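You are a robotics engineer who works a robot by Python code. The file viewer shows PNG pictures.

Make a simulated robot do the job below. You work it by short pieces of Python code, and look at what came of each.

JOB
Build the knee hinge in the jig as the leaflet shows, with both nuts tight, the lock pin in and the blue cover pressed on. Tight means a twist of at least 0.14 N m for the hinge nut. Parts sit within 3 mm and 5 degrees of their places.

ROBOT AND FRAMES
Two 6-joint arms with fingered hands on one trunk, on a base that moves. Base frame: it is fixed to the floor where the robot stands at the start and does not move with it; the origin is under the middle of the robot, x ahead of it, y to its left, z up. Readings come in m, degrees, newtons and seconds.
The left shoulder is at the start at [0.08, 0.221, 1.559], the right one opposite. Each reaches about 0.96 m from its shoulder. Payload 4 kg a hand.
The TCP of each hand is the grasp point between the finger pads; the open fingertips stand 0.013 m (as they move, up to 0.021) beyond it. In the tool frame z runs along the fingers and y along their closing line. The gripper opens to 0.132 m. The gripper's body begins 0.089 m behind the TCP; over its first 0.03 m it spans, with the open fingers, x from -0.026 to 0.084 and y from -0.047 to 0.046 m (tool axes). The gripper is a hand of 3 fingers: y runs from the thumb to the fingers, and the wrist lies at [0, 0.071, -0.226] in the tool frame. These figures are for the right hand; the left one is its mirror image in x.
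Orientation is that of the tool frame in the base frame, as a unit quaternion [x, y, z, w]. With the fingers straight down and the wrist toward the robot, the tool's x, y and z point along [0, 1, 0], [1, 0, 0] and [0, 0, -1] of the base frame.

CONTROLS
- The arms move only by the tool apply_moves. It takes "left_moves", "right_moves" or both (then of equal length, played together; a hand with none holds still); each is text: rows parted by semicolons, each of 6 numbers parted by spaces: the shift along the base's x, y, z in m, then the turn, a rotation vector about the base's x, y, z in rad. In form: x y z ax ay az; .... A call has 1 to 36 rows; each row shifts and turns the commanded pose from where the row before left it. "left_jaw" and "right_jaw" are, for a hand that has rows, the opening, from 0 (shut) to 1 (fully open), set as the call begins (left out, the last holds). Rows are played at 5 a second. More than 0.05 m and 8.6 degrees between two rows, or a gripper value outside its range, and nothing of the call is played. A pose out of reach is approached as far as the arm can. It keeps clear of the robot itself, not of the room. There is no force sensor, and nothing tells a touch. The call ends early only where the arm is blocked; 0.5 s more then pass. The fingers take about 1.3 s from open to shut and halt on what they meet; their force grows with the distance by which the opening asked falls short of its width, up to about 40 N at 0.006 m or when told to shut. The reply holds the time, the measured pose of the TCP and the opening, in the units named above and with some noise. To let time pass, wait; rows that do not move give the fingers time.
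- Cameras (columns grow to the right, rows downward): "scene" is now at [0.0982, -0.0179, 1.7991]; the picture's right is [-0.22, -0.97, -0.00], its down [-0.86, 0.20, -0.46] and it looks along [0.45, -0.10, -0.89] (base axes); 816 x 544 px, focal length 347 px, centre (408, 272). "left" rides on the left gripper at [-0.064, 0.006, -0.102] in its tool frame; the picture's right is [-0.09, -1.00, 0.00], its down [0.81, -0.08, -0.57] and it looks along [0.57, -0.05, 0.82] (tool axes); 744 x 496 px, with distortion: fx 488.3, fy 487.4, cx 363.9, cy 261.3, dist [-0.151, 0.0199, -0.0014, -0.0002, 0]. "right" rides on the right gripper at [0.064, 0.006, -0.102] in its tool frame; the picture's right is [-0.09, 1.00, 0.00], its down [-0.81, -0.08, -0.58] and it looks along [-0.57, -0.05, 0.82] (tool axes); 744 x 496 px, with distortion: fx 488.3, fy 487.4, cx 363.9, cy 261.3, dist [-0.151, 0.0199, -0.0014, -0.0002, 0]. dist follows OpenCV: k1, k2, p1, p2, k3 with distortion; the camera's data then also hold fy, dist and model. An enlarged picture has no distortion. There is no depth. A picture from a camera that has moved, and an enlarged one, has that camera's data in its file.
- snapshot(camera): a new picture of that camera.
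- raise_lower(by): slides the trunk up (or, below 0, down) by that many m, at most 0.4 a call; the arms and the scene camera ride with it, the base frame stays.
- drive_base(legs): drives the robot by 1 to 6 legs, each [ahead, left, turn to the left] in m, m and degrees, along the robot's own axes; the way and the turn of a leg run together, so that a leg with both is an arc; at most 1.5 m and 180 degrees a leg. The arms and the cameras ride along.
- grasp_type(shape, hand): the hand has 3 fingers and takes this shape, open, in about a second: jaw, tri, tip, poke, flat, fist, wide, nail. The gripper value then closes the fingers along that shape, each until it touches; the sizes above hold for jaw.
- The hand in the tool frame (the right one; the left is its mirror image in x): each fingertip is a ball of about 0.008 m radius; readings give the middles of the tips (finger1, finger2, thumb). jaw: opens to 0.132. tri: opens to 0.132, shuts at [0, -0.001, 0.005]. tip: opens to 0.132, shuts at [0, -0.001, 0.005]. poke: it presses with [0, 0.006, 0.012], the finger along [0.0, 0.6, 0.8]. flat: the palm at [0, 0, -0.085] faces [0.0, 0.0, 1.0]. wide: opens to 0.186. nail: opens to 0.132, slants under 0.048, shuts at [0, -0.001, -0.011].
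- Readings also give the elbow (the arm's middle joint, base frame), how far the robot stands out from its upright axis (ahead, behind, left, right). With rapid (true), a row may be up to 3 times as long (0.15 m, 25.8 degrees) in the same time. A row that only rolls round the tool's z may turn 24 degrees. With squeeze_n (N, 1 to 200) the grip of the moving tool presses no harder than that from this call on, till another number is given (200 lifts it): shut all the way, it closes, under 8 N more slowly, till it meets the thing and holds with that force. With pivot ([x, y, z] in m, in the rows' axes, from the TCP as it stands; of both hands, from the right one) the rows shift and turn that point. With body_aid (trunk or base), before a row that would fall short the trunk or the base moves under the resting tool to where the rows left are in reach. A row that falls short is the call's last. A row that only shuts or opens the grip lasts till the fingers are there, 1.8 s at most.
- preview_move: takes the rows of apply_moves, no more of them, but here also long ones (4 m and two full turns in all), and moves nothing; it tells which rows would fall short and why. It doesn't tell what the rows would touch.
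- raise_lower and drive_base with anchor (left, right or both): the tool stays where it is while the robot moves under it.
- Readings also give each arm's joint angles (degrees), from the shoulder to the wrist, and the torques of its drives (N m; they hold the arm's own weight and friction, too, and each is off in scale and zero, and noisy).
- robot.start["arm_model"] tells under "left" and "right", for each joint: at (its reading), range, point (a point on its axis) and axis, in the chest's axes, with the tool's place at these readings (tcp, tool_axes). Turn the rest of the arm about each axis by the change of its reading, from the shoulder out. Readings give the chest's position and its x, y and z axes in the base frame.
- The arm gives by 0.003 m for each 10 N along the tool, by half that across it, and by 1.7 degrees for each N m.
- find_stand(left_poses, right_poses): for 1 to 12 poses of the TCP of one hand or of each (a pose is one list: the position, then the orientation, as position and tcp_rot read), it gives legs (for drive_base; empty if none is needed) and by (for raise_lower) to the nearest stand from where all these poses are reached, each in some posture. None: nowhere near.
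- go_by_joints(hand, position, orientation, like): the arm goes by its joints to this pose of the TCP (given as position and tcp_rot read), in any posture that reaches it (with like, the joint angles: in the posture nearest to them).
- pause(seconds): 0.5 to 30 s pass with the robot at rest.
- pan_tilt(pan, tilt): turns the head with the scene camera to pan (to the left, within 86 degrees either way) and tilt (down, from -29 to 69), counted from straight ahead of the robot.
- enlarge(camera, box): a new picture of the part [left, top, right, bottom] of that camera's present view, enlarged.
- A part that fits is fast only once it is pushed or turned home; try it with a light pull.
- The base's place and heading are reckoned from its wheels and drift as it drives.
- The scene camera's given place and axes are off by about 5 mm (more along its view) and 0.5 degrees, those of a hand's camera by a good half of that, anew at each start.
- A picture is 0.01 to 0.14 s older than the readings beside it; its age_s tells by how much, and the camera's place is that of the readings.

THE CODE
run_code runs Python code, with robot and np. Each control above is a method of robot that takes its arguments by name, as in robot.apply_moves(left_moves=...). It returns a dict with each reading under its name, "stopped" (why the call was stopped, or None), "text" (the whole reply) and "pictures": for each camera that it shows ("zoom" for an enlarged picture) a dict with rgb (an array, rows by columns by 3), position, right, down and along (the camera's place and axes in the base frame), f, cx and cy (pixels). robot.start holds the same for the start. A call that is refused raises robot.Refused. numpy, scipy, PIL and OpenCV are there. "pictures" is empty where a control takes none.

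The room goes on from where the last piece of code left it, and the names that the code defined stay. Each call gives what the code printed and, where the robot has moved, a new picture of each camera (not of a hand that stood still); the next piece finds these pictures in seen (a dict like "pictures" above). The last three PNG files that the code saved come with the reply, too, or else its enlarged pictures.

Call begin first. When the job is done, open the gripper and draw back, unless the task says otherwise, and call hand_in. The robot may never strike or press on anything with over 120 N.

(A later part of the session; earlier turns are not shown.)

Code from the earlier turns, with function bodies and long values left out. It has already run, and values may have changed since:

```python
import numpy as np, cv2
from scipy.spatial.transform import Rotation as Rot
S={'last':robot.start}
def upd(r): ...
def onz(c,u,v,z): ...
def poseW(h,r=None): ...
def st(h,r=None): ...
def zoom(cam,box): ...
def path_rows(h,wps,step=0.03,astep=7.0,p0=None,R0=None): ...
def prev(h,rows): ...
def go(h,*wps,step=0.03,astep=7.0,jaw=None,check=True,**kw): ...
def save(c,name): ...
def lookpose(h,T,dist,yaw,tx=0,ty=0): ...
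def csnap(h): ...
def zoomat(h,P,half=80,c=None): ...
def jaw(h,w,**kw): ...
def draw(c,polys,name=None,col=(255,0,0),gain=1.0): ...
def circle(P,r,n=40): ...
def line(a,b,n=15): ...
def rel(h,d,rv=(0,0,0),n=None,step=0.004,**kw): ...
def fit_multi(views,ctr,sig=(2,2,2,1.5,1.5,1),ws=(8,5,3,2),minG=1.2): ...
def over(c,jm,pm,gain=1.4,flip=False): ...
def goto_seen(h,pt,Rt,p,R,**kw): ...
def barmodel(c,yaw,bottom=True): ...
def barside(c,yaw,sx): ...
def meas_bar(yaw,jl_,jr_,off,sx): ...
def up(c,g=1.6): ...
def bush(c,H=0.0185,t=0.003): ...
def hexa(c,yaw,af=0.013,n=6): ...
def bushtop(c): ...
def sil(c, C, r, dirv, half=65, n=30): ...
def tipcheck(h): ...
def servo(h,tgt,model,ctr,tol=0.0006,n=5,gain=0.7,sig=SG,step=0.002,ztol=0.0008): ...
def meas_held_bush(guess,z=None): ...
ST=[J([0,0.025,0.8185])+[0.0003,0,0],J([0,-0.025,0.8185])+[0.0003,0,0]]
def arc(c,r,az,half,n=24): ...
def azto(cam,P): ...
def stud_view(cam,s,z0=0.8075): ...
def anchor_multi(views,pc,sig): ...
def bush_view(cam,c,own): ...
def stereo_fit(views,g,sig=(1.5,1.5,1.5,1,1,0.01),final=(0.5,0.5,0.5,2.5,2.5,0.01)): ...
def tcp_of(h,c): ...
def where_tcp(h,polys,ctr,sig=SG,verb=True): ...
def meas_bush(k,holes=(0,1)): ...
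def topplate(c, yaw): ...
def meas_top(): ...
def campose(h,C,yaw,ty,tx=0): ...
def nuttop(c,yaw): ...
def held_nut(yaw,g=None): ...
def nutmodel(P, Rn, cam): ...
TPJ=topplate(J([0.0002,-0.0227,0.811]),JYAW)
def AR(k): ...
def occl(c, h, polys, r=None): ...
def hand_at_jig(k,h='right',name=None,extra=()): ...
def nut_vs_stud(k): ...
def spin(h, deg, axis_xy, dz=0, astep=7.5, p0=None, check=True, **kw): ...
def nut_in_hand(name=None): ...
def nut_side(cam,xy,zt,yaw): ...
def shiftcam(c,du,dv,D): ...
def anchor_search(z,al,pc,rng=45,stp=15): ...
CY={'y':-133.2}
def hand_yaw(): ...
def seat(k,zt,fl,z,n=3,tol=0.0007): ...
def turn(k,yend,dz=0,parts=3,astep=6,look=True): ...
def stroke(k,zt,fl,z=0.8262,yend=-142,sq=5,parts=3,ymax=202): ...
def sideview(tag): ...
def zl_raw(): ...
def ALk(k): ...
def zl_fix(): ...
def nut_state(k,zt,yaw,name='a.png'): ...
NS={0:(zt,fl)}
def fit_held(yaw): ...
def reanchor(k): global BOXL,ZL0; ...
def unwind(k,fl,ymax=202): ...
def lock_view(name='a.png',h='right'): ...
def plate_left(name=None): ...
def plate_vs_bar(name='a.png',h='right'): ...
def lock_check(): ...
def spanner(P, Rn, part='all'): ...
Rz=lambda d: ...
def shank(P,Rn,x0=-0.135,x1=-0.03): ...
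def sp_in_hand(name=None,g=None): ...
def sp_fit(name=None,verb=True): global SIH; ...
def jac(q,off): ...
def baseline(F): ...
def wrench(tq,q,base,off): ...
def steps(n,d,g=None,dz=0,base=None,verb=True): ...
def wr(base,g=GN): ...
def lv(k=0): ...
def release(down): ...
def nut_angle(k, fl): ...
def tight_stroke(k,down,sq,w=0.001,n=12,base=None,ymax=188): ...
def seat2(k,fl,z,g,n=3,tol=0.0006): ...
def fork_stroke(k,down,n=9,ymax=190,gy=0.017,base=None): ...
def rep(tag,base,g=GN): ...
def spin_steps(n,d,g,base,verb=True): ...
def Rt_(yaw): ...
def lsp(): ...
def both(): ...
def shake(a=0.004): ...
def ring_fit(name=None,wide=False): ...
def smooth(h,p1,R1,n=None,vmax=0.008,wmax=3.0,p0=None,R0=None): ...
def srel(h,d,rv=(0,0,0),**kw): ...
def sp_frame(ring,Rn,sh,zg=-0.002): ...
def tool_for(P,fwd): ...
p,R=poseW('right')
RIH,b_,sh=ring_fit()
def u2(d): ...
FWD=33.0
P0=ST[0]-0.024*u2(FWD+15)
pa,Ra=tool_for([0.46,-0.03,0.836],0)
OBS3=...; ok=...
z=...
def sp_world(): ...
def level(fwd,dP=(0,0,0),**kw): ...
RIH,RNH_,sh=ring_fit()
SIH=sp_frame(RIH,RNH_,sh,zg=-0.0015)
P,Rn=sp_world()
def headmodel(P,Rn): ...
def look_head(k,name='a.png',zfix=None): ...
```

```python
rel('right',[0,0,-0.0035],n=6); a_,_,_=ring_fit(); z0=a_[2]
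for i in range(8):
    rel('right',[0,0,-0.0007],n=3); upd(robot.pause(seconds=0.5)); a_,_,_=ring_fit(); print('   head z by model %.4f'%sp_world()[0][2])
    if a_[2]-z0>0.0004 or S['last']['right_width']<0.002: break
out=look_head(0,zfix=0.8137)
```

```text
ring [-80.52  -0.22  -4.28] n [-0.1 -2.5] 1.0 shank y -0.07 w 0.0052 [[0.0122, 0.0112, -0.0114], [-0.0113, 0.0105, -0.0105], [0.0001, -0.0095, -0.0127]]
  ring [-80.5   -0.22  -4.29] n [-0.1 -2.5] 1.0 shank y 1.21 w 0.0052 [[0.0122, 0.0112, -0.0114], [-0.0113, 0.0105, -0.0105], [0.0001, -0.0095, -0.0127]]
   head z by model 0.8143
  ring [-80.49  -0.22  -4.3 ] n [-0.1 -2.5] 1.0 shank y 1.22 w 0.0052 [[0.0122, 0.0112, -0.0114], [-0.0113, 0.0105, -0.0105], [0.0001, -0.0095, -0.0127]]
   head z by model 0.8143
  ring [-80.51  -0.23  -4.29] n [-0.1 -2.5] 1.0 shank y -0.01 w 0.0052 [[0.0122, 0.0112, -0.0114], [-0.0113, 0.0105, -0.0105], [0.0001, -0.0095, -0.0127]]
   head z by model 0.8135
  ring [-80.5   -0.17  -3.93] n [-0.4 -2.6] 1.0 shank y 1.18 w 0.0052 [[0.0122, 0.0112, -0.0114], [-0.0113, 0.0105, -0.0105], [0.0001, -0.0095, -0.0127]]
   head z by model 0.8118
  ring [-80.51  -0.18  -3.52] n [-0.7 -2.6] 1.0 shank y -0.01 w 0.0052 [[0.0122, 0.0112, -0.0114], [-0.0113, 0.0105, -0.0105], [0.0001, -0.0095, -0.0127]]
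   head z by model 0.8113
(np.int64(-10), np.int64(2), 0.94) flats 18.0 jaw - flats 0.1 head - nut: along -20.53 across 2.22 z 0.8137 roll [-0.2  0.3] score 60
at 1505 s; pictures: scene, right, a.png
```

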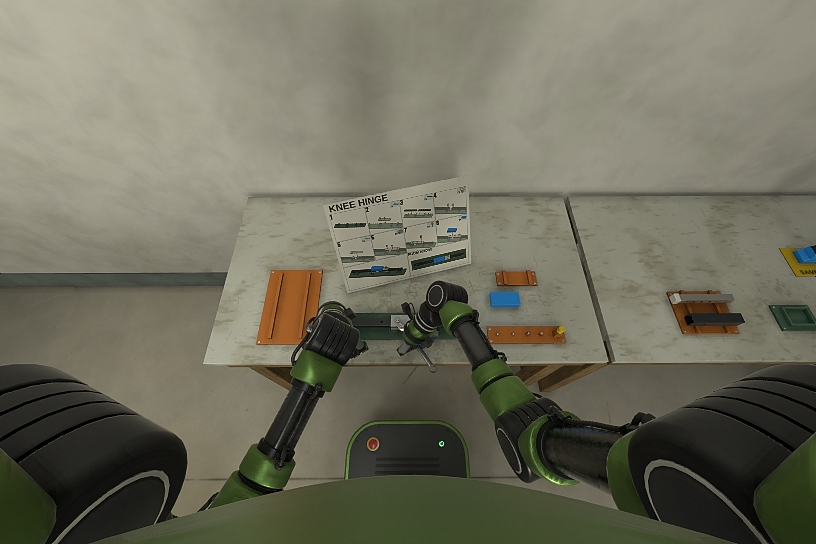

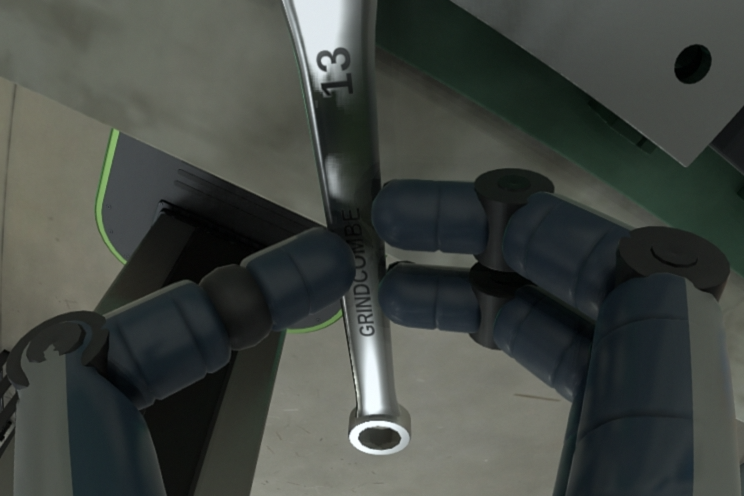

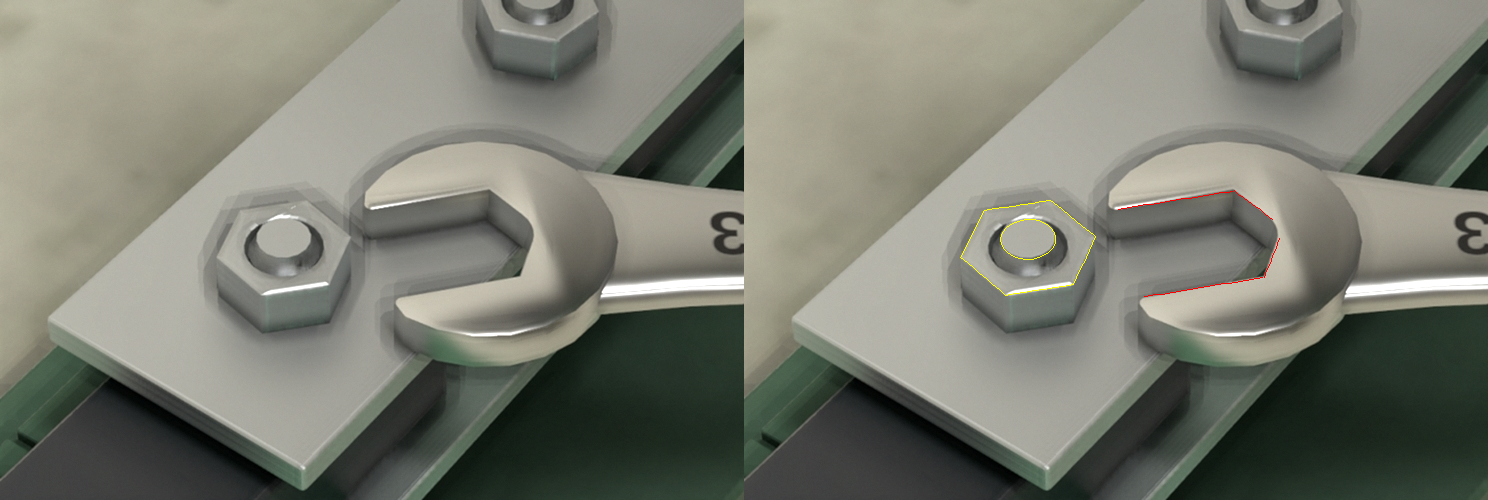

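```python
al,ac,u,v,fl=out
rel('right',[0,0,0.0013],n=3); rel('right',-v*ac+u*0.002,n=5); a_,_,_=ring_fit(); ZH=0.8140
al,ac,u,v,fl=look_head(0,zfix=ZH)
rel('right',-v*ac*0.8+u*(-0.0155-al),n=5); ring_fit(); al,ac,u,v,fl=look_head(0,zfix=ZH)
```

```text
ring [-80.51  -0.27  -3.87] n [-0.4 -2.9] 1.0 shank y -0.10 w 0.0052 [[0.0122, 0.0112, -0.0114], [-0.0113, 0.0105, -0.0105], [0.0001, -0.0095, -0.0127]]
(np.int64(-10), np.int64(2), 0.92) flats 17.9 jaw - flats 0.3 head - nut: along -18.41 across 0.26 z 0.8140 roll [-0.1  0.4] score 60
  ring [-80.5   -0.33  -3.99] n [-0.3 -3. ] 1.0 shank y -0.18 w 0.0052 [[0.0122, 0.0112, -0.0114], [-0.0113, 0.0105, -0.0105], [0.0001, -0.0095, -0.0127]]
(np.int64(-10), np.int64(3), 0.93) flats 17.9 jaw - flats 0.2 head - nut: along -16.20 across -0.48 z 0.8140 roll [-0.1  0.3] score 60
at 1509 s; pictures: scene, right, a.png
```

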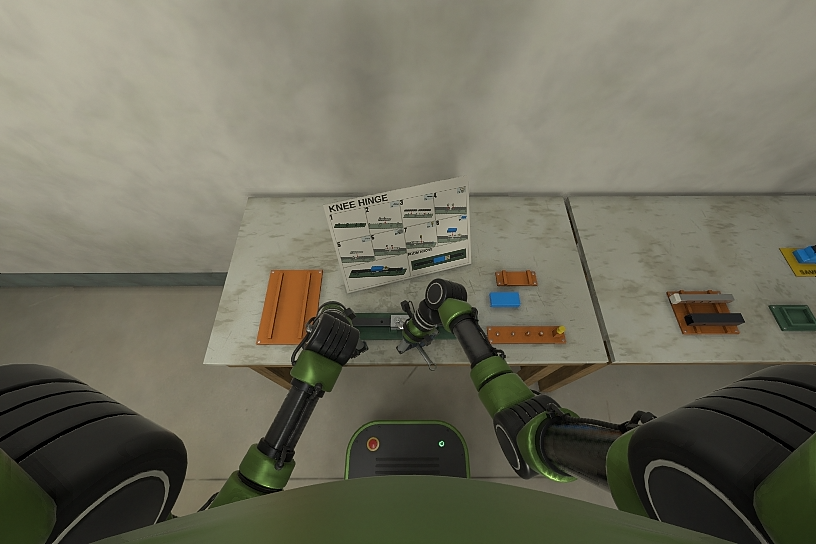

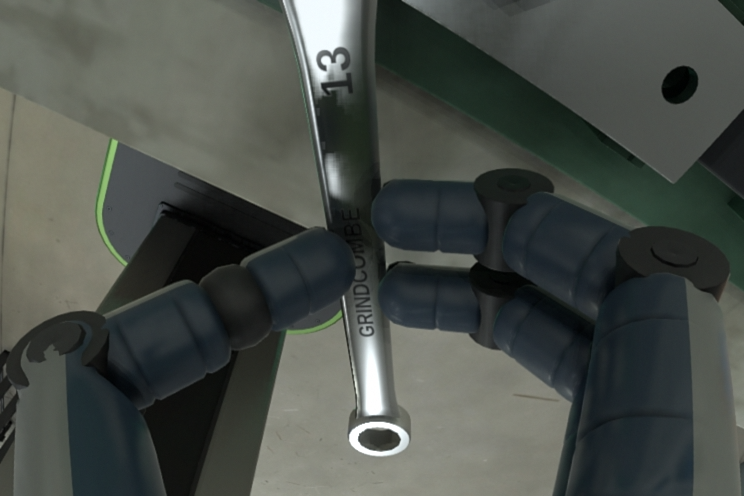

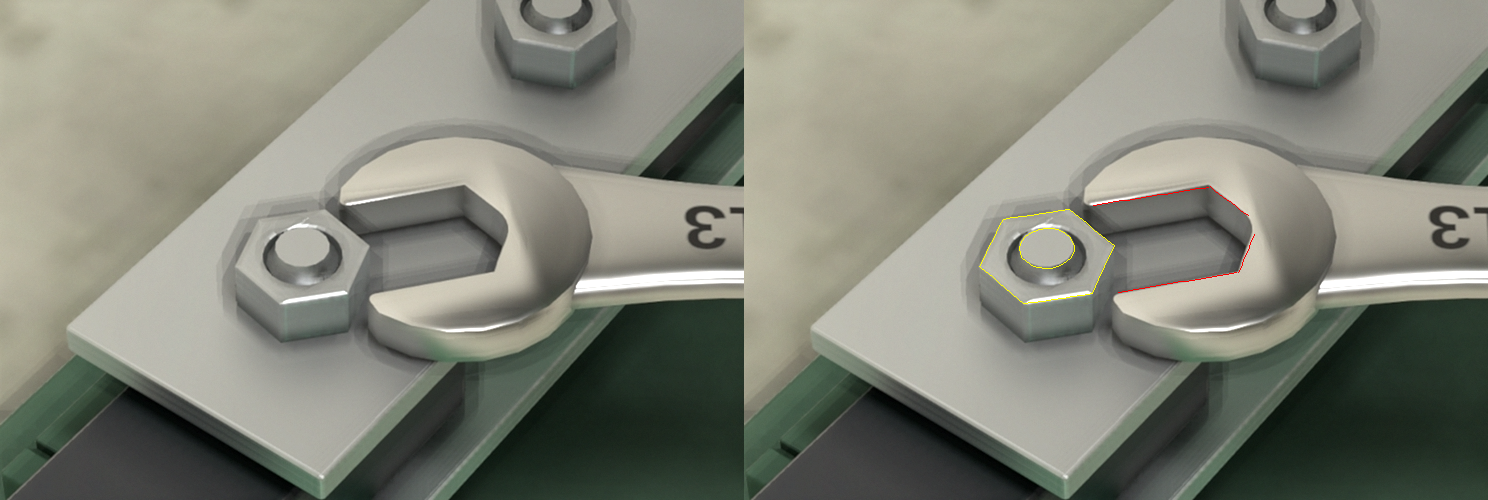

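```python
P,Rn=sp_world(); d=np.array([ST[0][0],ST[0][1],0.8140])+u*al+v*ac-P; p,R=tcp_of('right',csnap('right')); print((d*1000).round(2)); SIH=(SIH[0]+R.T@d,SIH[1])
a0,_,_=ring_fit()
for stp in (0.003,0.003,0.005,0.004):
    rel('right',u*stp-v*ac*(0.7 if al<-0.014 else 0.3),n=5); a_,_,_=ring_fit(); al2,ac,u,v,fl=look_head(0,zfix=ZH)
    moved=al2-al; al=al2
    if moved<stp-0.0013 or abs(a_[0]-a0[0])>0.0008 or S['last']['right_width']<0.002: print('caught'); break
```

```text
[0.81 1.9  0.01]
  ring [-80.49  -0.33  -4.  ] n [-0.3 -3. ] 1.0 shank y -0.18 w 0.0052 [[0.0122, 0.0112, -0.0114], [-0.0113, 0.0105, -0.0105], [0.0001, -0.0095, -0.0127]]
  ring [-80.49  -0.33  -4.  ] n [-0.3 -3. ] 1.0 shank y -0.10 w 0.0052 [[0.0122, 0.0112, -0.0114], [-0.0113, 0.0105, -0.0105], [0.0001, -0.0095, -0.0127]]
(np.int64(-10), np.int64(3), 0.92) flats 17.8 jaw - flats 0.4 head - nut: along -12.76 across -0.36 z 0.8140 roll [-0.1  0.3] score 40
  ring [-80.51  -1.4   -2.84] n [-0.8 -5. ] 1.0 shank y -0.35 w 0.0045 [[0.0122, 0.0112, -0.0114], [-0.0113, 0.0105, -0.0105], [0.0002, -0.0109, -0.012]]
(np.int64(-10), np.int64(2), 0.94) flats 17.9 jaw - flats -0.0 head - nut: along -10.21 across -0.40 z 0.8140 roll [-0.1  0.4] score 44
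  ring [-80.5   -1.42  -2.72] n [-0.9 -4.5] 1.0 shank y -0.31 w 0.0045 [[0.0122, 0.0112, -0.0114], [-0.0113, 0.0105, -0.0105], [0.0002, -0.0109, -0.012]]
(np.int64(-9), np.int64(3), 0.94) flats 18.2 jaw - flats -0.2 head - nut: along -4.98 across -0.28 z 0.8140 roll [-0.1  0.3] score 39
  ring [-80.46  -1.18  -2.48] n [-1.1 -2.7] 1.0 shank y 0.06 w 0.0044 [[0.0122, 0.0112, -0.0114], [-0.0113, 0.0105, -0.0105], [0.0002, -0.0109, -0.012]]
(np.int64(-9), np.int64(3), 0.94) flats 18.1 jaw - flats -0.1 head - nut: along -1.15 across -0.31 z 0.8140 roll [-0.   0.3] score 60
at 1517 s; pictures: scene, right, a.png
```

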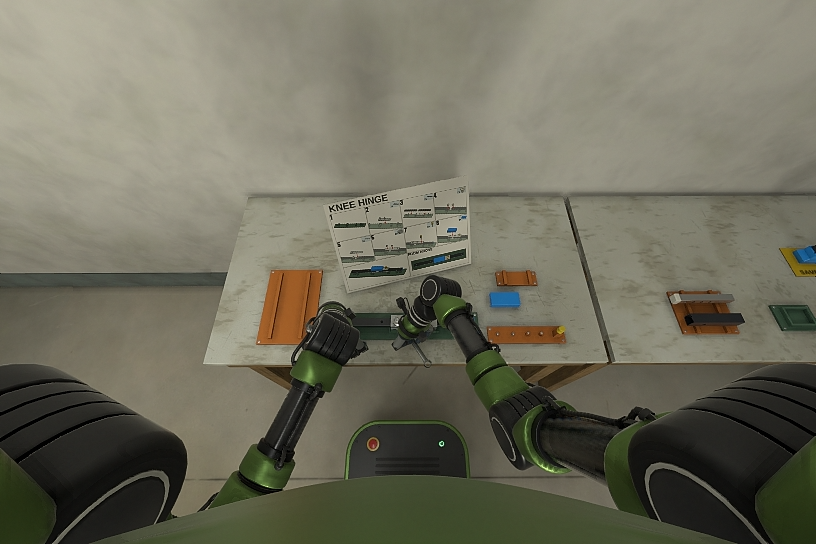

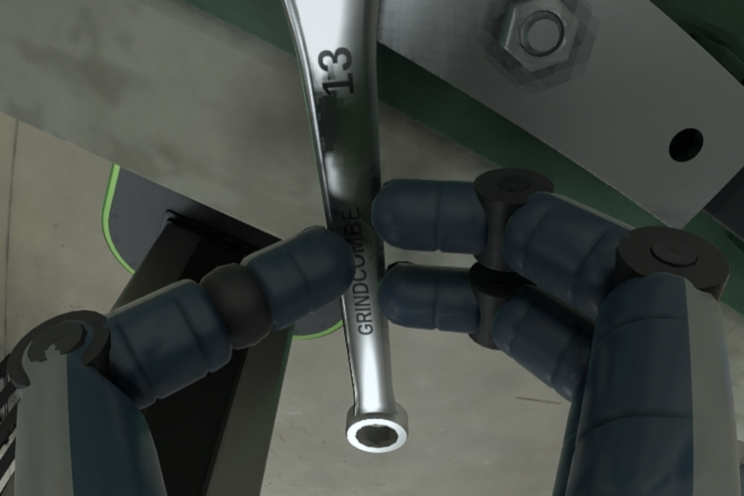

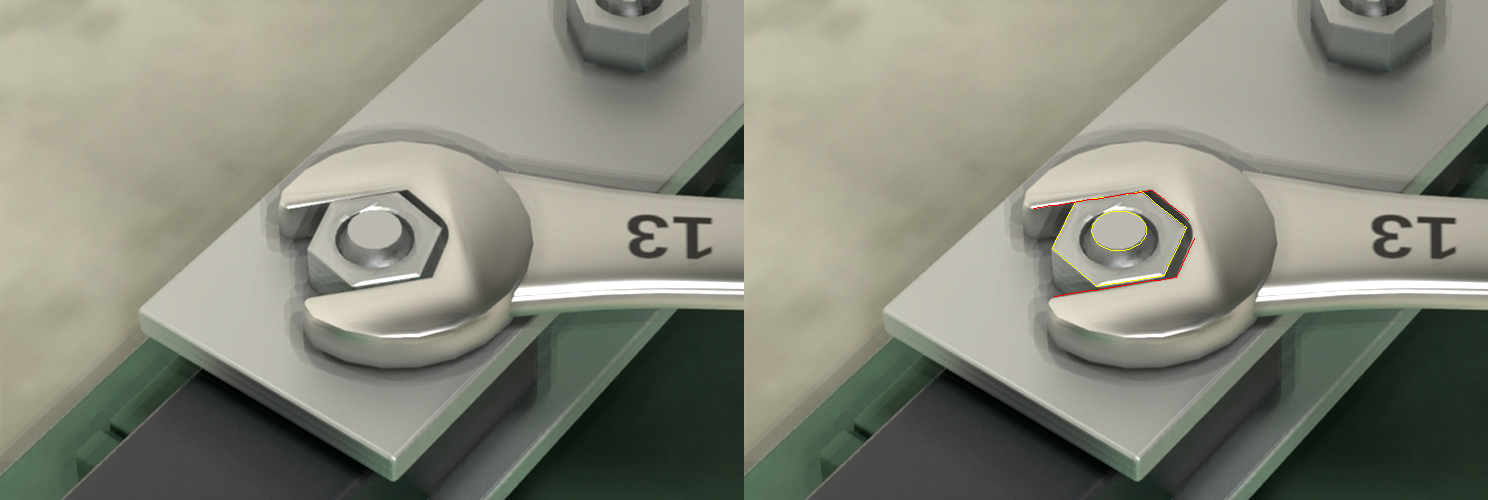

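```python
rel('right',u*0.0006,n=3)
def wristM(r):
    A=jac(r['right_joint angles'],np.array([0,0.071,-0.226]))[3:,3:]; return np.linalg.solve(A,np.array(r['right_joint torques'])[4:])
def twist_from(dM):
    # force across the shank at the pinch (0,0,-0.002), from the moment about the wrist's x
    Fy=-dM[0]/0.224; Fx=dM[1]/0.224; Mz=dM[2]-0.071*Fx; return -Fy*0.0725+Mz,-Fy*0.0725,Fx
def turn_sp(k,n,d=-3.0,tmax=0.3,M0=None,log=None):
    log=[] if log is None else log; a0,_,_=ring_fit_q()
    for i in range(n):
        p,R=poseW('right'); spin('right',d,(p+R@SIH[0])[:2],p0=p,astep=abs(d)/4+1e-6); CY['y']+=d
        if not S['ok']: break
        r=upd(robot.pause(seconds=0.5)); M=wristM(r); a_,Rn_,sh=ring_fit_q(); tw=twist_from(M-M0) if M0 is not None else (0,0,0)
        log.append((CY['y'],M,r['right_joint torques'],a_))
        print('yaw %.0f twist %.2f (by force %.2f) Fx %.1f'%(CY['y'],*tw),'ring',(a_*1000).round(1),'roll %.1f'%np.degrees(Rn_[1,2]),'w',r['right_width'],[t[1] for t in r['right_fingertips']])
        if tw[1]>tmax or abs(a_[1]-a0[1])>0.005 or abs(a_[0]-a0[0])>0.0015 or abs(np.degrees(Rn_[1,2]))>12 or r['right_width']<0.002: print('stop'); break
    return log
import io,contextlib
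def ring_fit_q():
    global RIH
    with contextlib.redirect_stdout(io.StringIO()): o=ring_fit()
    RIH=o[0]; return o
r=upd(robot.pause(seconds=0.5)); M00=wristM(r); print(M00)
L1=turn_sp(0,5,M0=M00); NS[0]=(NS[0][0],NS[0][1]-10); out=look_head(0,zfix=0.815)
```

```text
[ 0.8779 -0.2299 -0.1407]
yaw -60 twist 0.01 (by force 0.02) Fx 1.1 ring [-80.7  -1.   -2.4] roll -2.1 w 0.0044 [0.0112, 0.0105, -0.0109]
yaw -63 twist 0.24 (by force 0.15) Fx 2.6 ring [-80.8   0.1  -2.4] roll -2.0 w 0.0045 [0.0112, 0.0105, -0.0109]
yaw -66 twist 0.20 (by force 0.11) Fx 1.3 ring [-80.8   0.7  -2.1] roll -2.1 w 0.0045 [0.0112, 0.0105, -0.0109]
yaw -69 twist 0.21 (by force 0.12) Fx 3.2 ring [-80.8   0.8  -2.4] roll -2.1 w 0.0045 [0.0112, 0.0105, -0.0109]
yaw -72 twist 0.23 (by force 0.13) Fx 2.2 ring [-80.8   0.9  -2. ] roll -2.0 w 0.0045 [0.0128, 0.0118, -0.0098]
(np.int64(-8), np.int64(4), 0.92) flats 7.8 jaw - flats -4.5 head - nut: along -0.99 across 0.58 z 0.8150 roll [0.1 0.5] score 55
at 1527 s; pictures: scene, right, a.png
```

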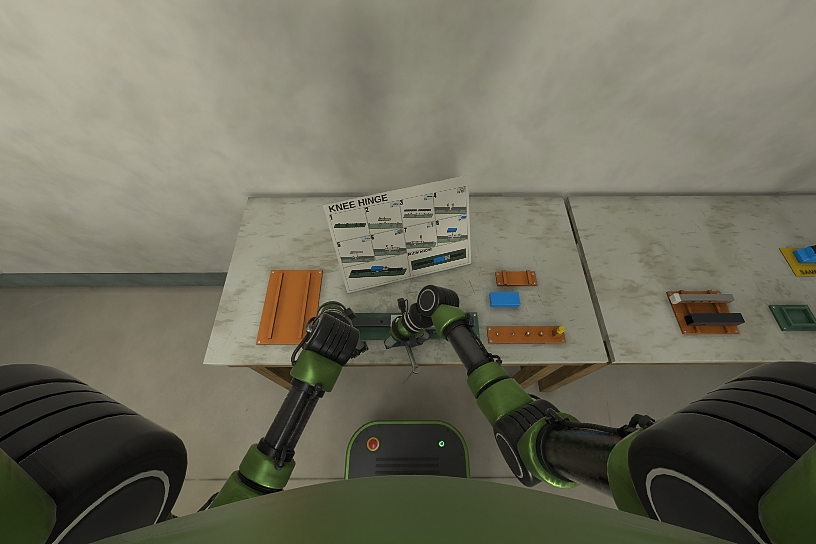

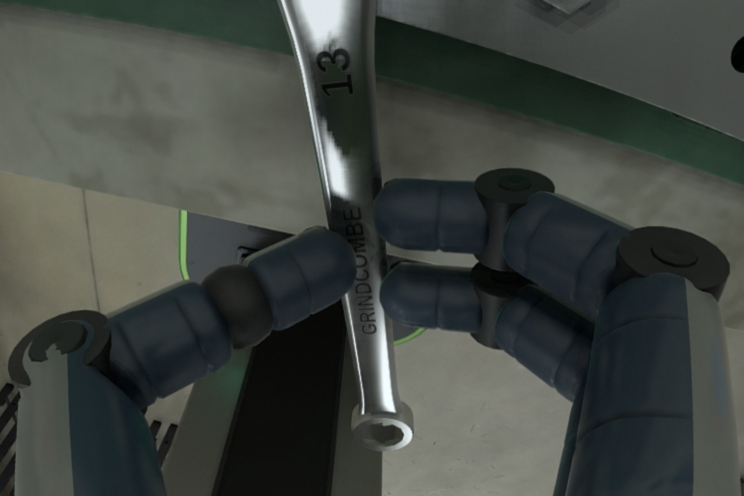

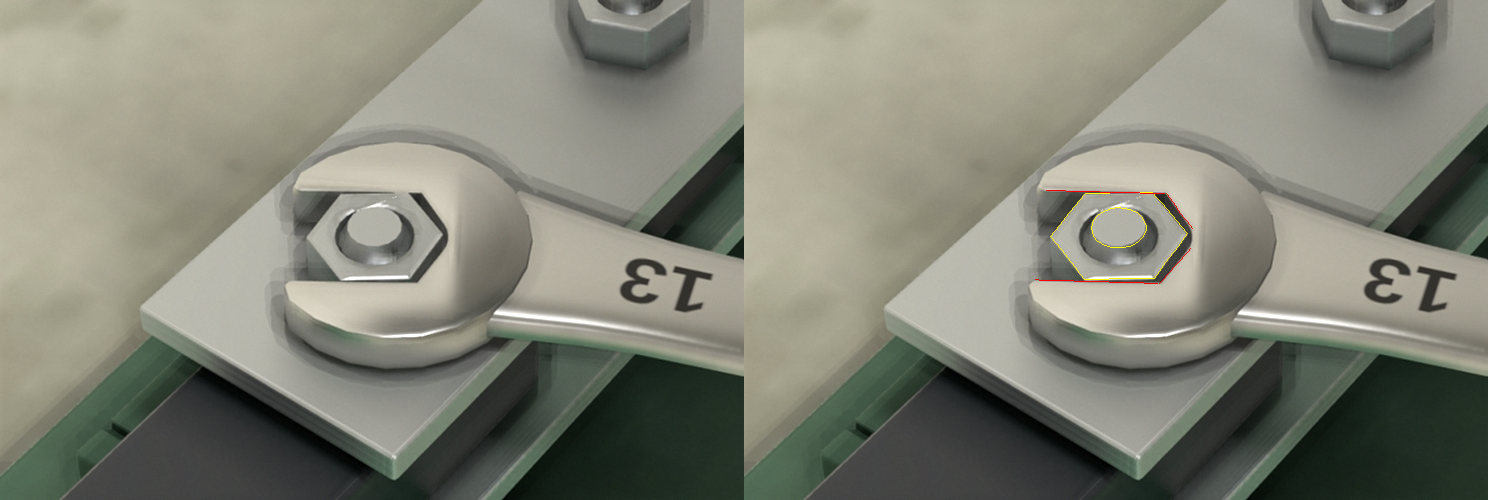

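```python
NS[0]=(0.8172,out[4]%60); y0=CY['y']
L1=turn_sp(0,10,M0=M00,tmax=0.26,log=L1); NS[0]=(NS[0][0],NS[0][1]+CY['y']-y0); out=look_head(0,zfix=0.815)
```

```text
yaw -75 twist 0.20 (by force 0.15) Fx 1.6 ring [-80.8   0.8  -2.3] roll -2.1 w 0.0045 [0.0128, 0.012, -0.0098]
yaw -78 twist 0.22 (by force 0.14) Fx 2.2 ring [-80.8   0.9  -2.7] roll -2.0 w 0.0045 [0.0128, 0.012, -0.0098]
yaw -81 twist 0.19 (by force 0.09) Fx 1.1 ring [-80.7   1.3  -2.4] roll -2.0 w 0.0045 [0.0128, 0.012, -0.0098]
yaw -84 twist 0.24 (by force 0.09) Fx 1.2 ring [-80.7   1.6  -2.5] roll -1.9 w 0.0045 [0.0119, 0.012, -0.0098]
yaw -87 twist 0.27 (by force 0.09) Fx 3.0 ring [-80.7   1.7  -2.4] roll -2.1 w 0.0045 [0.0119, 0.012, -0.0098]
yaw -90 twist 0.22 (by force 0.08) Fx 2.7 ring [-80.7   1.7  -2.5] roll -2.0 w 0.0045 [0.0119, 0.012, -0.0098]
yaw -93 twist 0.20 (by force 0.10) Fx 2.2 ring [-80.8   1.7  -2.5] roll -2.0 w 0.0045 [0.0119, 0.012, -0.0098]
yaw -96 twist 0.30 (by force 0.09) Fx 3.8 ring [-80.9   1.9  -2.4] roll -1.8 w 0.0045 [0.0119, 0.012, -0.0098]
yaw -99 twist 0.32 (by force 0.16) Fx 2.7 ring [-80.8   2.   -2.1] roll -2.2 w 0.0045 [0.0119, 0.0117, -0.0098]
yaw -102 twist 0.25 (by force 0.10) Fx 3.2 ring [-80.9   2.6  -1.9] roll -1.9 w 0.0048 [0.0119, 0.0117, -0.0098]
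(np.int64(-13), np.int64(4), 0.9) flats 38.3 jaw - flats -5.0 head - nut: along -1.31 across 0.50 z 0.8150 roll [0.3 0.5] score 58
at 1545 s; pictures: scene, right, a.png
```

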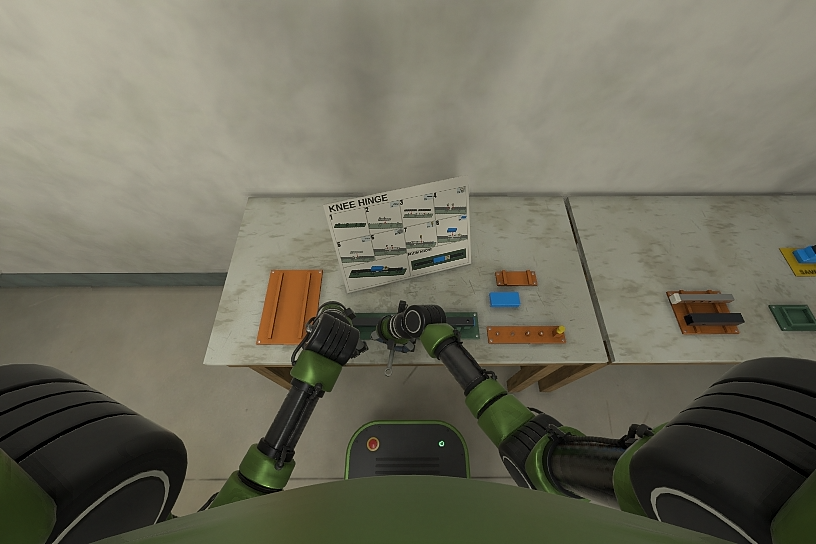

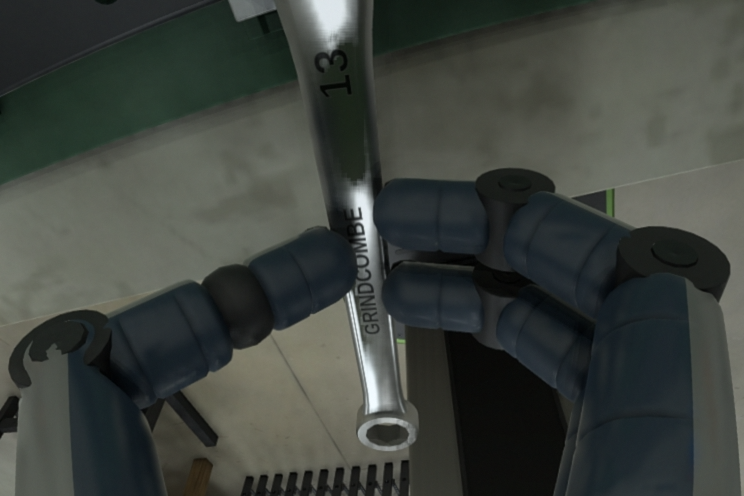

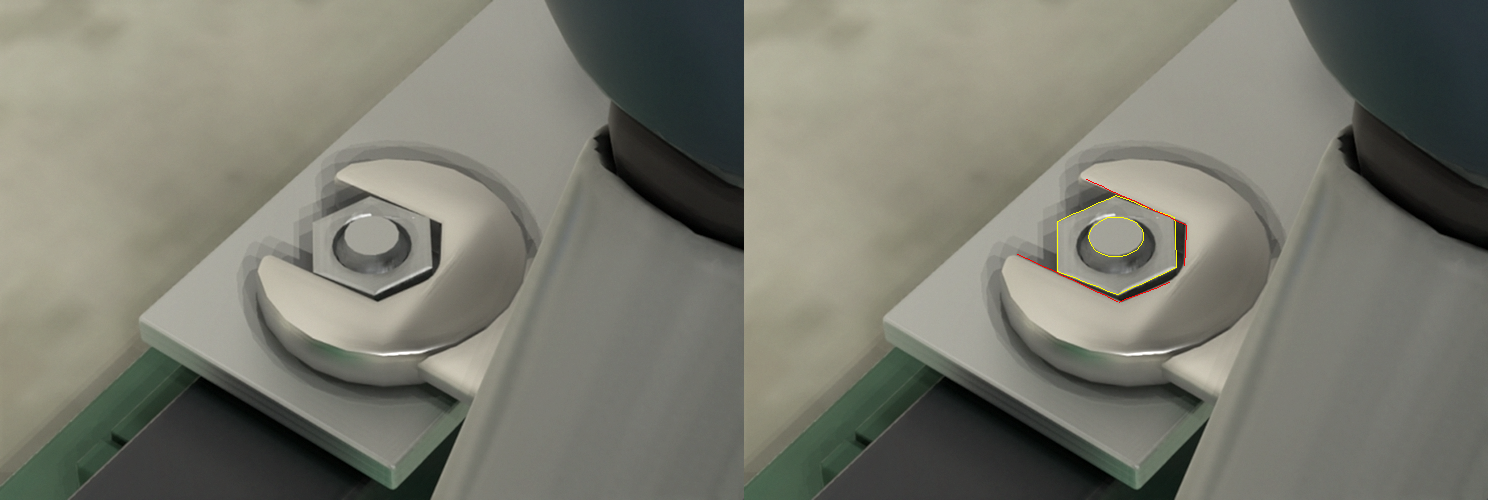

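```python
NS[0]=(0.8172,out[4]%60)
def nudge(d,n=3):
    p,R=poseW('right'); spin('right',d,(p+R@SIH[0])[:2],p0=p,astep=abs(d)/n+1e-6); CY['y']+=d; r=upd(robot.pause(seconds=0.5)); M=wristM(r); a_,Rn_,_=ring_fit_q()
    print('yaw %.1f'%CY['y'],'twist %.2f (force %.2f) Fx %.1f'%twist_from(M-M00),M.round(2),'ring',(a_*1000).round(1)); return M
Ms=[nudge(d) for d in (2,2,2,-0.7,-0.7,-0.7)]
Ml=np.mean([l[1] for l in L1[-3:]],0); print('loaded minus unloaded',twist_from(Ml-np.mean(Ms[-3:],0)))
out=look_head(0,zfix=0.815)
```

```text
yaw -100.0 twist -0.00 (force -0.10) Fx 2.5 [0.58 0.32 0.13] ring [-81.    1.7  -2.6]
yaw -98.0 twist -0.04 (force -0.11) Fx 3.7 [0.53 0.59 0.2 ] ring [-80.9   1.2  -2.3]
yaw -96.0 twist -0.02 (force -0.13) Fx 2.6 [0.49 0.35 0.15] ring [-81.    1.1  -2.5]
yaw -96.7 twist -0.03 (force -0.07) Fx 2.5 [0.65 0.33 0.08] ring [-81.    0.9  -2.3]
yaw -97.4 twist -0.03 (force -0.07) Fx 2.4 [0.66 0.3  0.07] ring [-81.    0.9  -2.2]
yaw -98.1 twist -0.05 (force -0.07) Fx 2.3 [0.65 0.3  0.05] ring [-80.9   0.8  -2.3]
loaded minus unloaded (np.float64(0.3215822127074152), np.float64(0.18571852539920833), np.float64(0.8265128813197226))
(np.int64(-13), np.int64(4), 0.87) flats 39.4 jaw - flats -2.1 head - nut: along -1.24 across 0.48 z 0.8150 roll [0.3 0.3] score 57
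at 1554 s; pictures: scene, right, a.png
```

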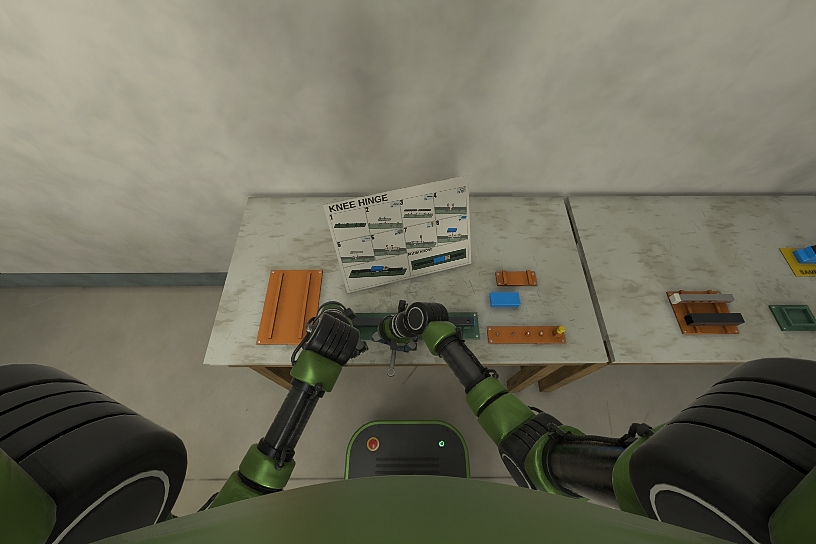

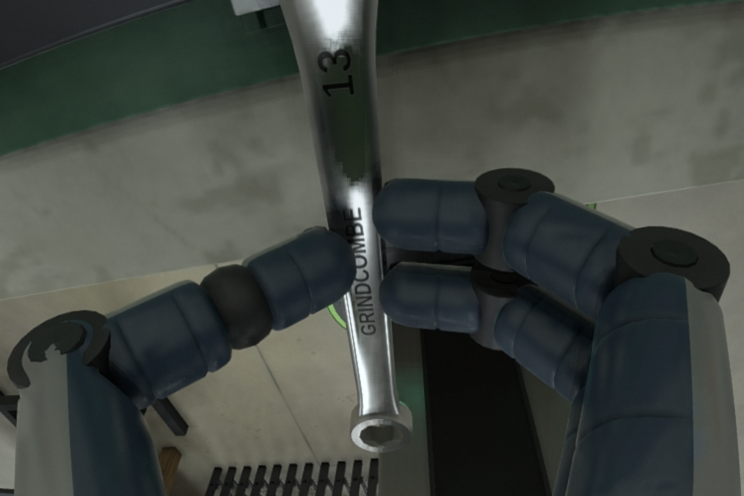

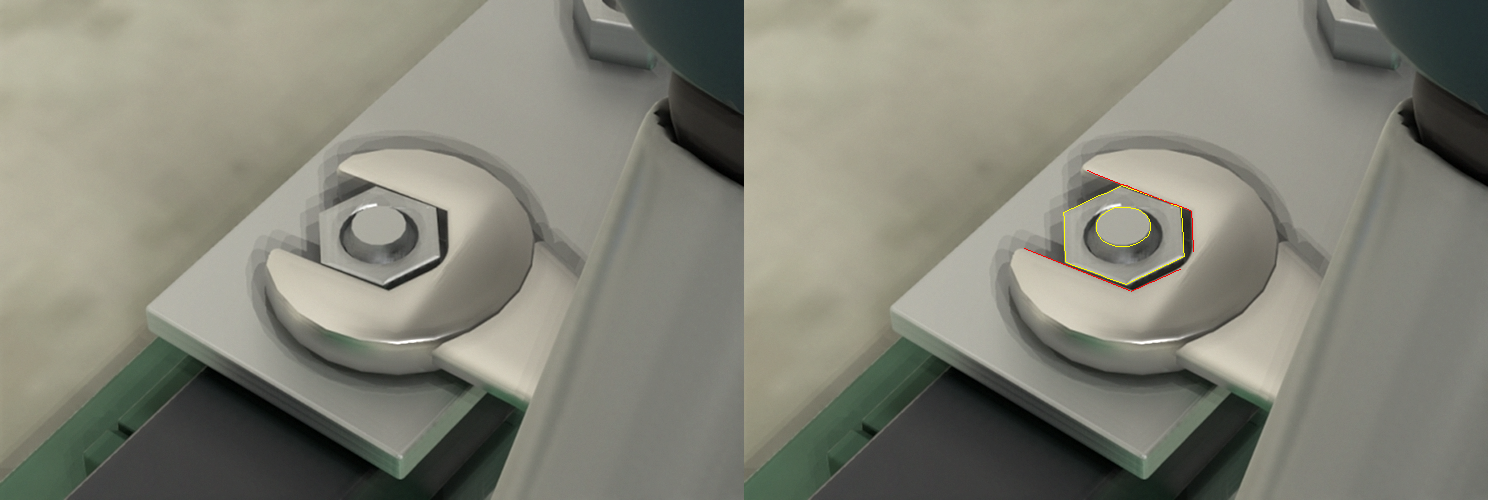

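```python
NS[0]=(0.8172,out[4]%60); nudge(1.3)
for dz in (0.002,0.003,0.004):
    rel('right',[0,0,dz],n=5); a_,_,_=ring_fit()
srel('right',[0,0,0.008],vmax=0.003)
RIH,RNH_,sh=ring_fit(); old=SIH; S2=sp_frame(RIH,RNH_,sh,zg=-0.0015); SIH=(S2[0]+[0.0018,-0.001,0],S2[1]); RNH=SIH[1]; print(old[0],SIH[0])
def tool_for(P,fwd,pitch=0.0):
    R=Rz(fwd)@Rot.from_euler('y',pitch,degrees=True).as_matrix()@SIH[1].T; return np.array(P)-R@SIH[0],R
FWD=NS[1][1]+15; P0=ST[1]-0.0215*u2(FWD+15); print(FWD)
if S['last']['right_width']>0.002:
    smooth('right',*tool_for([P0[0],P0[1],0.832],FWD,1.0),vmax=0.006,wmax=3.3)
    if S['ok']:
        CY['y']=FWD-90; RIH,RNH_,sh=ring_fit(); S2=sp_frame(RIH,RNH_,sh,zg=-0.0015); SIH=(S2[0]+[0.0018,-0.001,0],S2[1]); RNH=SIH[1]
        smooth('right',*tool_for([P0[0],P0[1],0.8195],FWD,1.0),vmax=0.003); ring_fit(); st('right'); out=look_head(1)
```

```text
yaw -96.8 twist -0.06 (force -0.08) Fx 2.3 [0.62 0.28 0.05] ring [-81.   -0.4  -2.5]
  ring [-81.16  -0.55  -3.94] n [ 0.2 -2.3] 0.93 shank y 0.10 w 0.0049 [[0.0126, 0.0109, -0.0111], [-0.0121, 0.011, -0.0111], [0.0002, -0.0098, -0.013]]
  ring [-80.91  -0.06  -4.44] n [ 3.3 -1.4] 0.41 shank y 0.82 w 0.0037 [[0.0119, 0.0041, -0.0153], [-0.0123, 0.0125, -0.0095], [0.0002, -0.0098, -0.013]]
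  ring [-81.18   0.67  -1.93] n [-7.5 -2.6] 0.55 shank y 1.50 w 0.0022 [[0.0124, 0.0034, -0.014], [-0.0123, 0.0125, -0.0095], [0.0002, -0.0088, -0.0119]]
  ring [-81.5  -0.6  -3.1] n [-0.8 -2.3] 0.53 shank y 0.85 w 0.0002 [[0.0117, 0.0034, -0.0115], [-0.0122, 0.0037, -0.0113], [-0.0001, -0.0031, -0.0135]]
[ 0.0723 -0.0011 -0.0027] [ 0.0713  0.0004 -0.0037]
66.42204392236994
at 1561 s; pictures: scene, right, 2705_zoom.png, 2708_zoom.png, 2712_zoom.png
```

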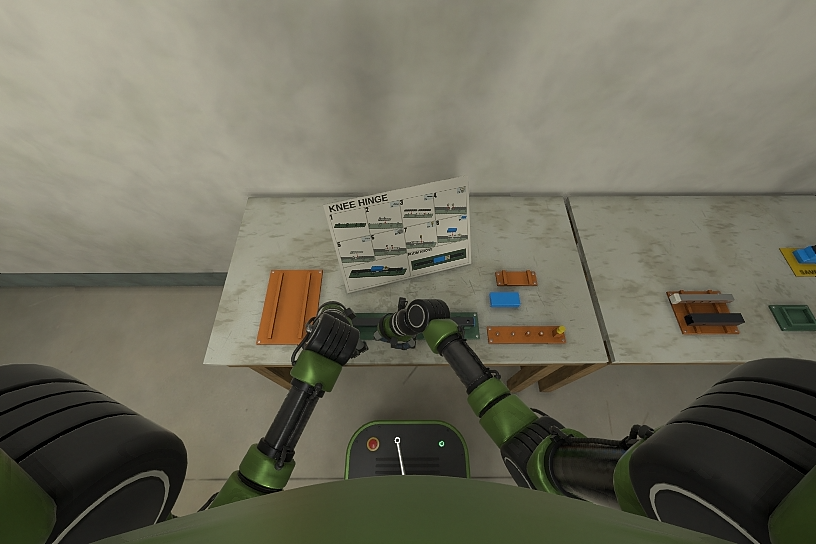

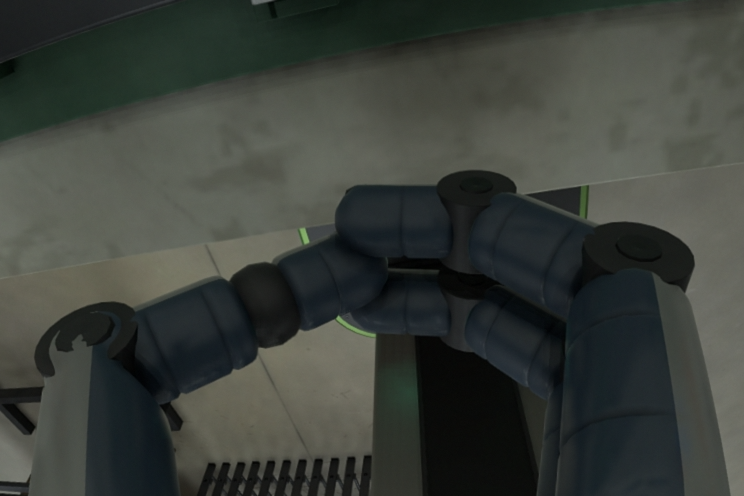

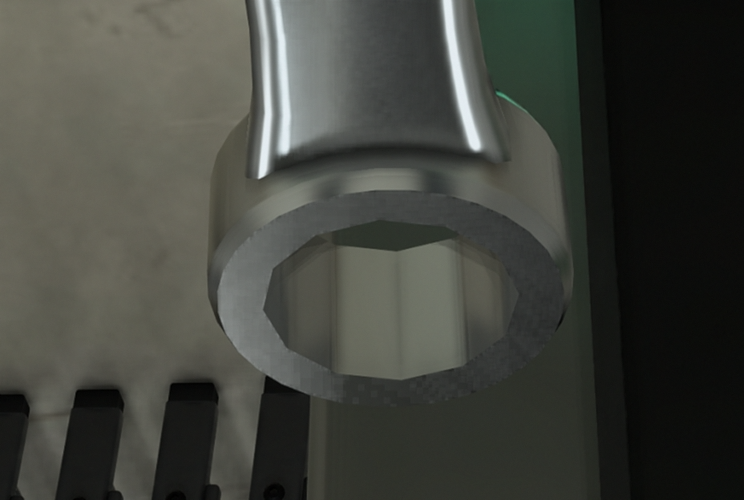

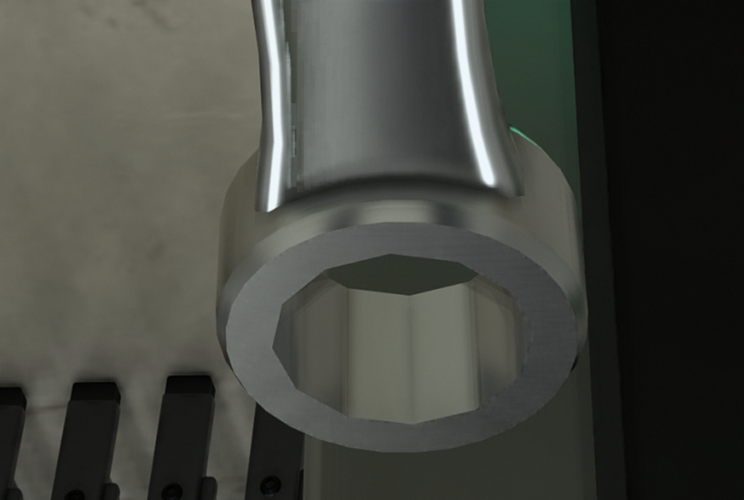

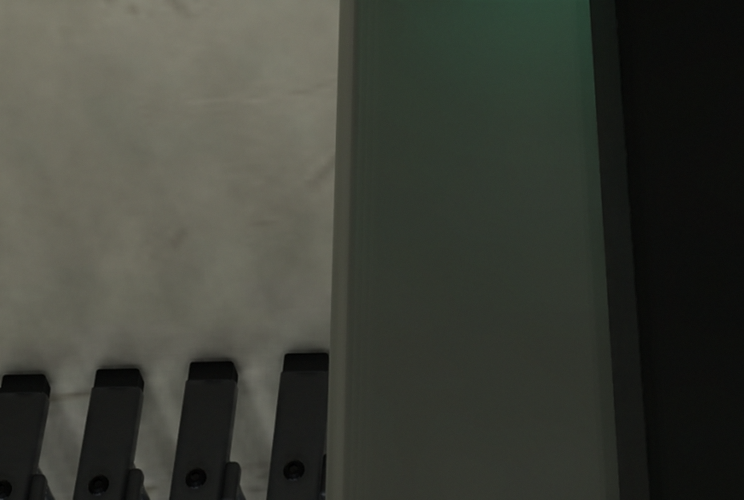

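```python
r=S['last']; print({k:r[k] for k in ('trunk travel left (down, up)','robot x, y, heading','stands out','chest position','head pan, tilt')})
jaw('right',0.04,squeeze_n=5); rel('right',[0.0,-0.03,0.06],step=0.015)
z=zoom('scene',[340,410,480,503]); save(z,'a.png')
c=csnap('right'); save(draw(c,[],gain=1.8),'b.png')
zl=zoomat('left',ST[0]*0.5+ST[1]*0.5,75); save(up(zl,1.4),'c.png')
```

```text
{'trunk travel left (down, up)': [-0.787, 0.053], 'robot x, y, heading': [0.1722, 0.0072, -21.7], 'stands out': [0.474, 0.29, 0.339, 0.318], 'chest position': [0.1735, 0.007, 1.5331], 'head pan, tilt': [0.0, 61.9]}
at 1566 s; pictures: scene, right, a.png, b.png, c.png
```

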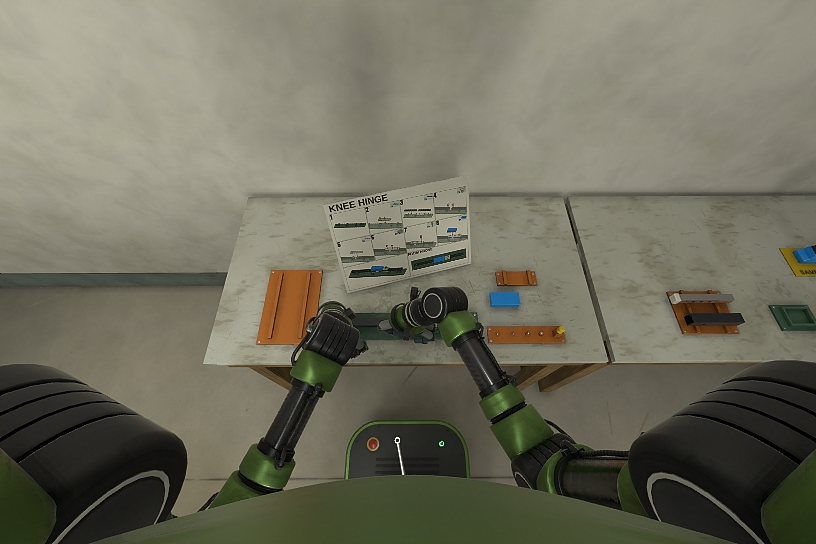

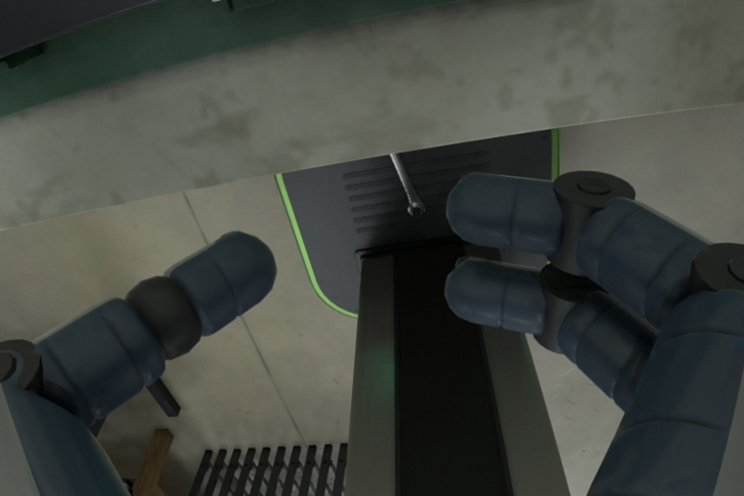

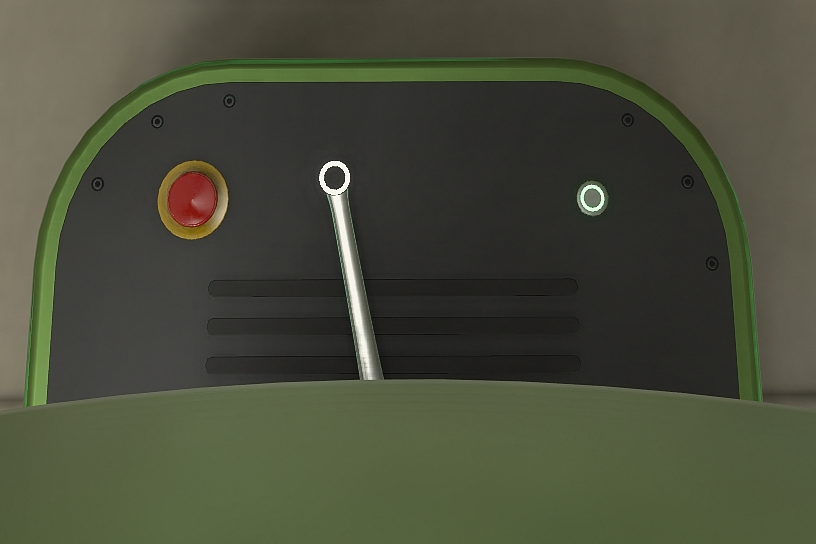

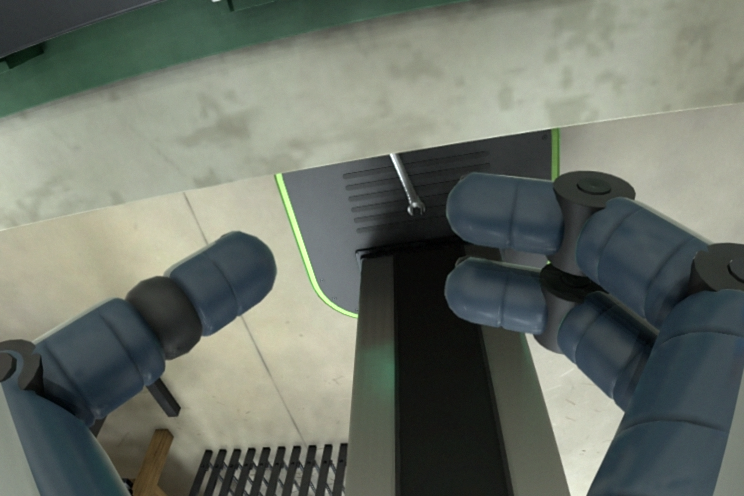

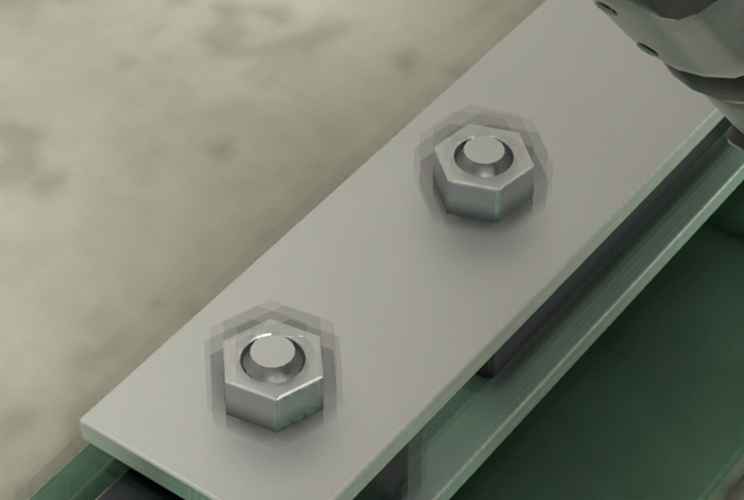

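```python
zs=z
rel('right',[-0.09,0.03,0.0],step=0.02); upd(robot.pause(seconds=0.5)); c2=csnap('right'); draw(c2,[],'b.png',gain=1.8)
for zz in (0.2,0.25,0.3,0.35): print(zz,onz(zs,334,177,zz).round(3),onz(c,416,208,zz).round(3),onz(zs,410,60,zz).round(3),onz(zs,30,390,zz).round(3))
print(robot.start.keys())
```

```text
0.2 [0.158 0.044 0.2  ] [-0.016  0.014  0.2  ] [ 0.233 -0.01   0.2  ] [0.03  0.246 0.2  ]
0.25 [0.156 0.042 0.25 ] [0.014 0.012 0.25 ] [ 0.229 -0.01   0.25 ] [0.032 0.238 0.25 ]
0.3 [0.154 0.041 0.3  ] [0.043 0.01  0.3  ] [ 0.225 -0.01   0.3  ] [0.034 0.231 0.3  ]
0.35 [0.152 0.039 0.35 ] [0.073 0.008 0.35 ] [ 0.22  -0.009  0.35 ] [0.036 0.223 0.35 ]
dict_keys(['stopped', 'text', 'time', 'left_position', 'left_tcp_rot', 'left_width', 'left_shape', 'left_fingertips', 'left_joint angles', 'left_joint torques', 'left_elbow', 'right_position', 'right_tcp_rot', 'right_width', 'right_shape', 'right_fingertips', 'right_joint angles', 'right_joint torques', 'right_elbow', 'trunk travel left (down, up)', 'robot x, y, heading', 'stands out', 'chest position', 'chest axes', 'head pan, tilt', 'pictures', 'arm_model'])
at 1568 s; pictures: scene, right, b.png
```

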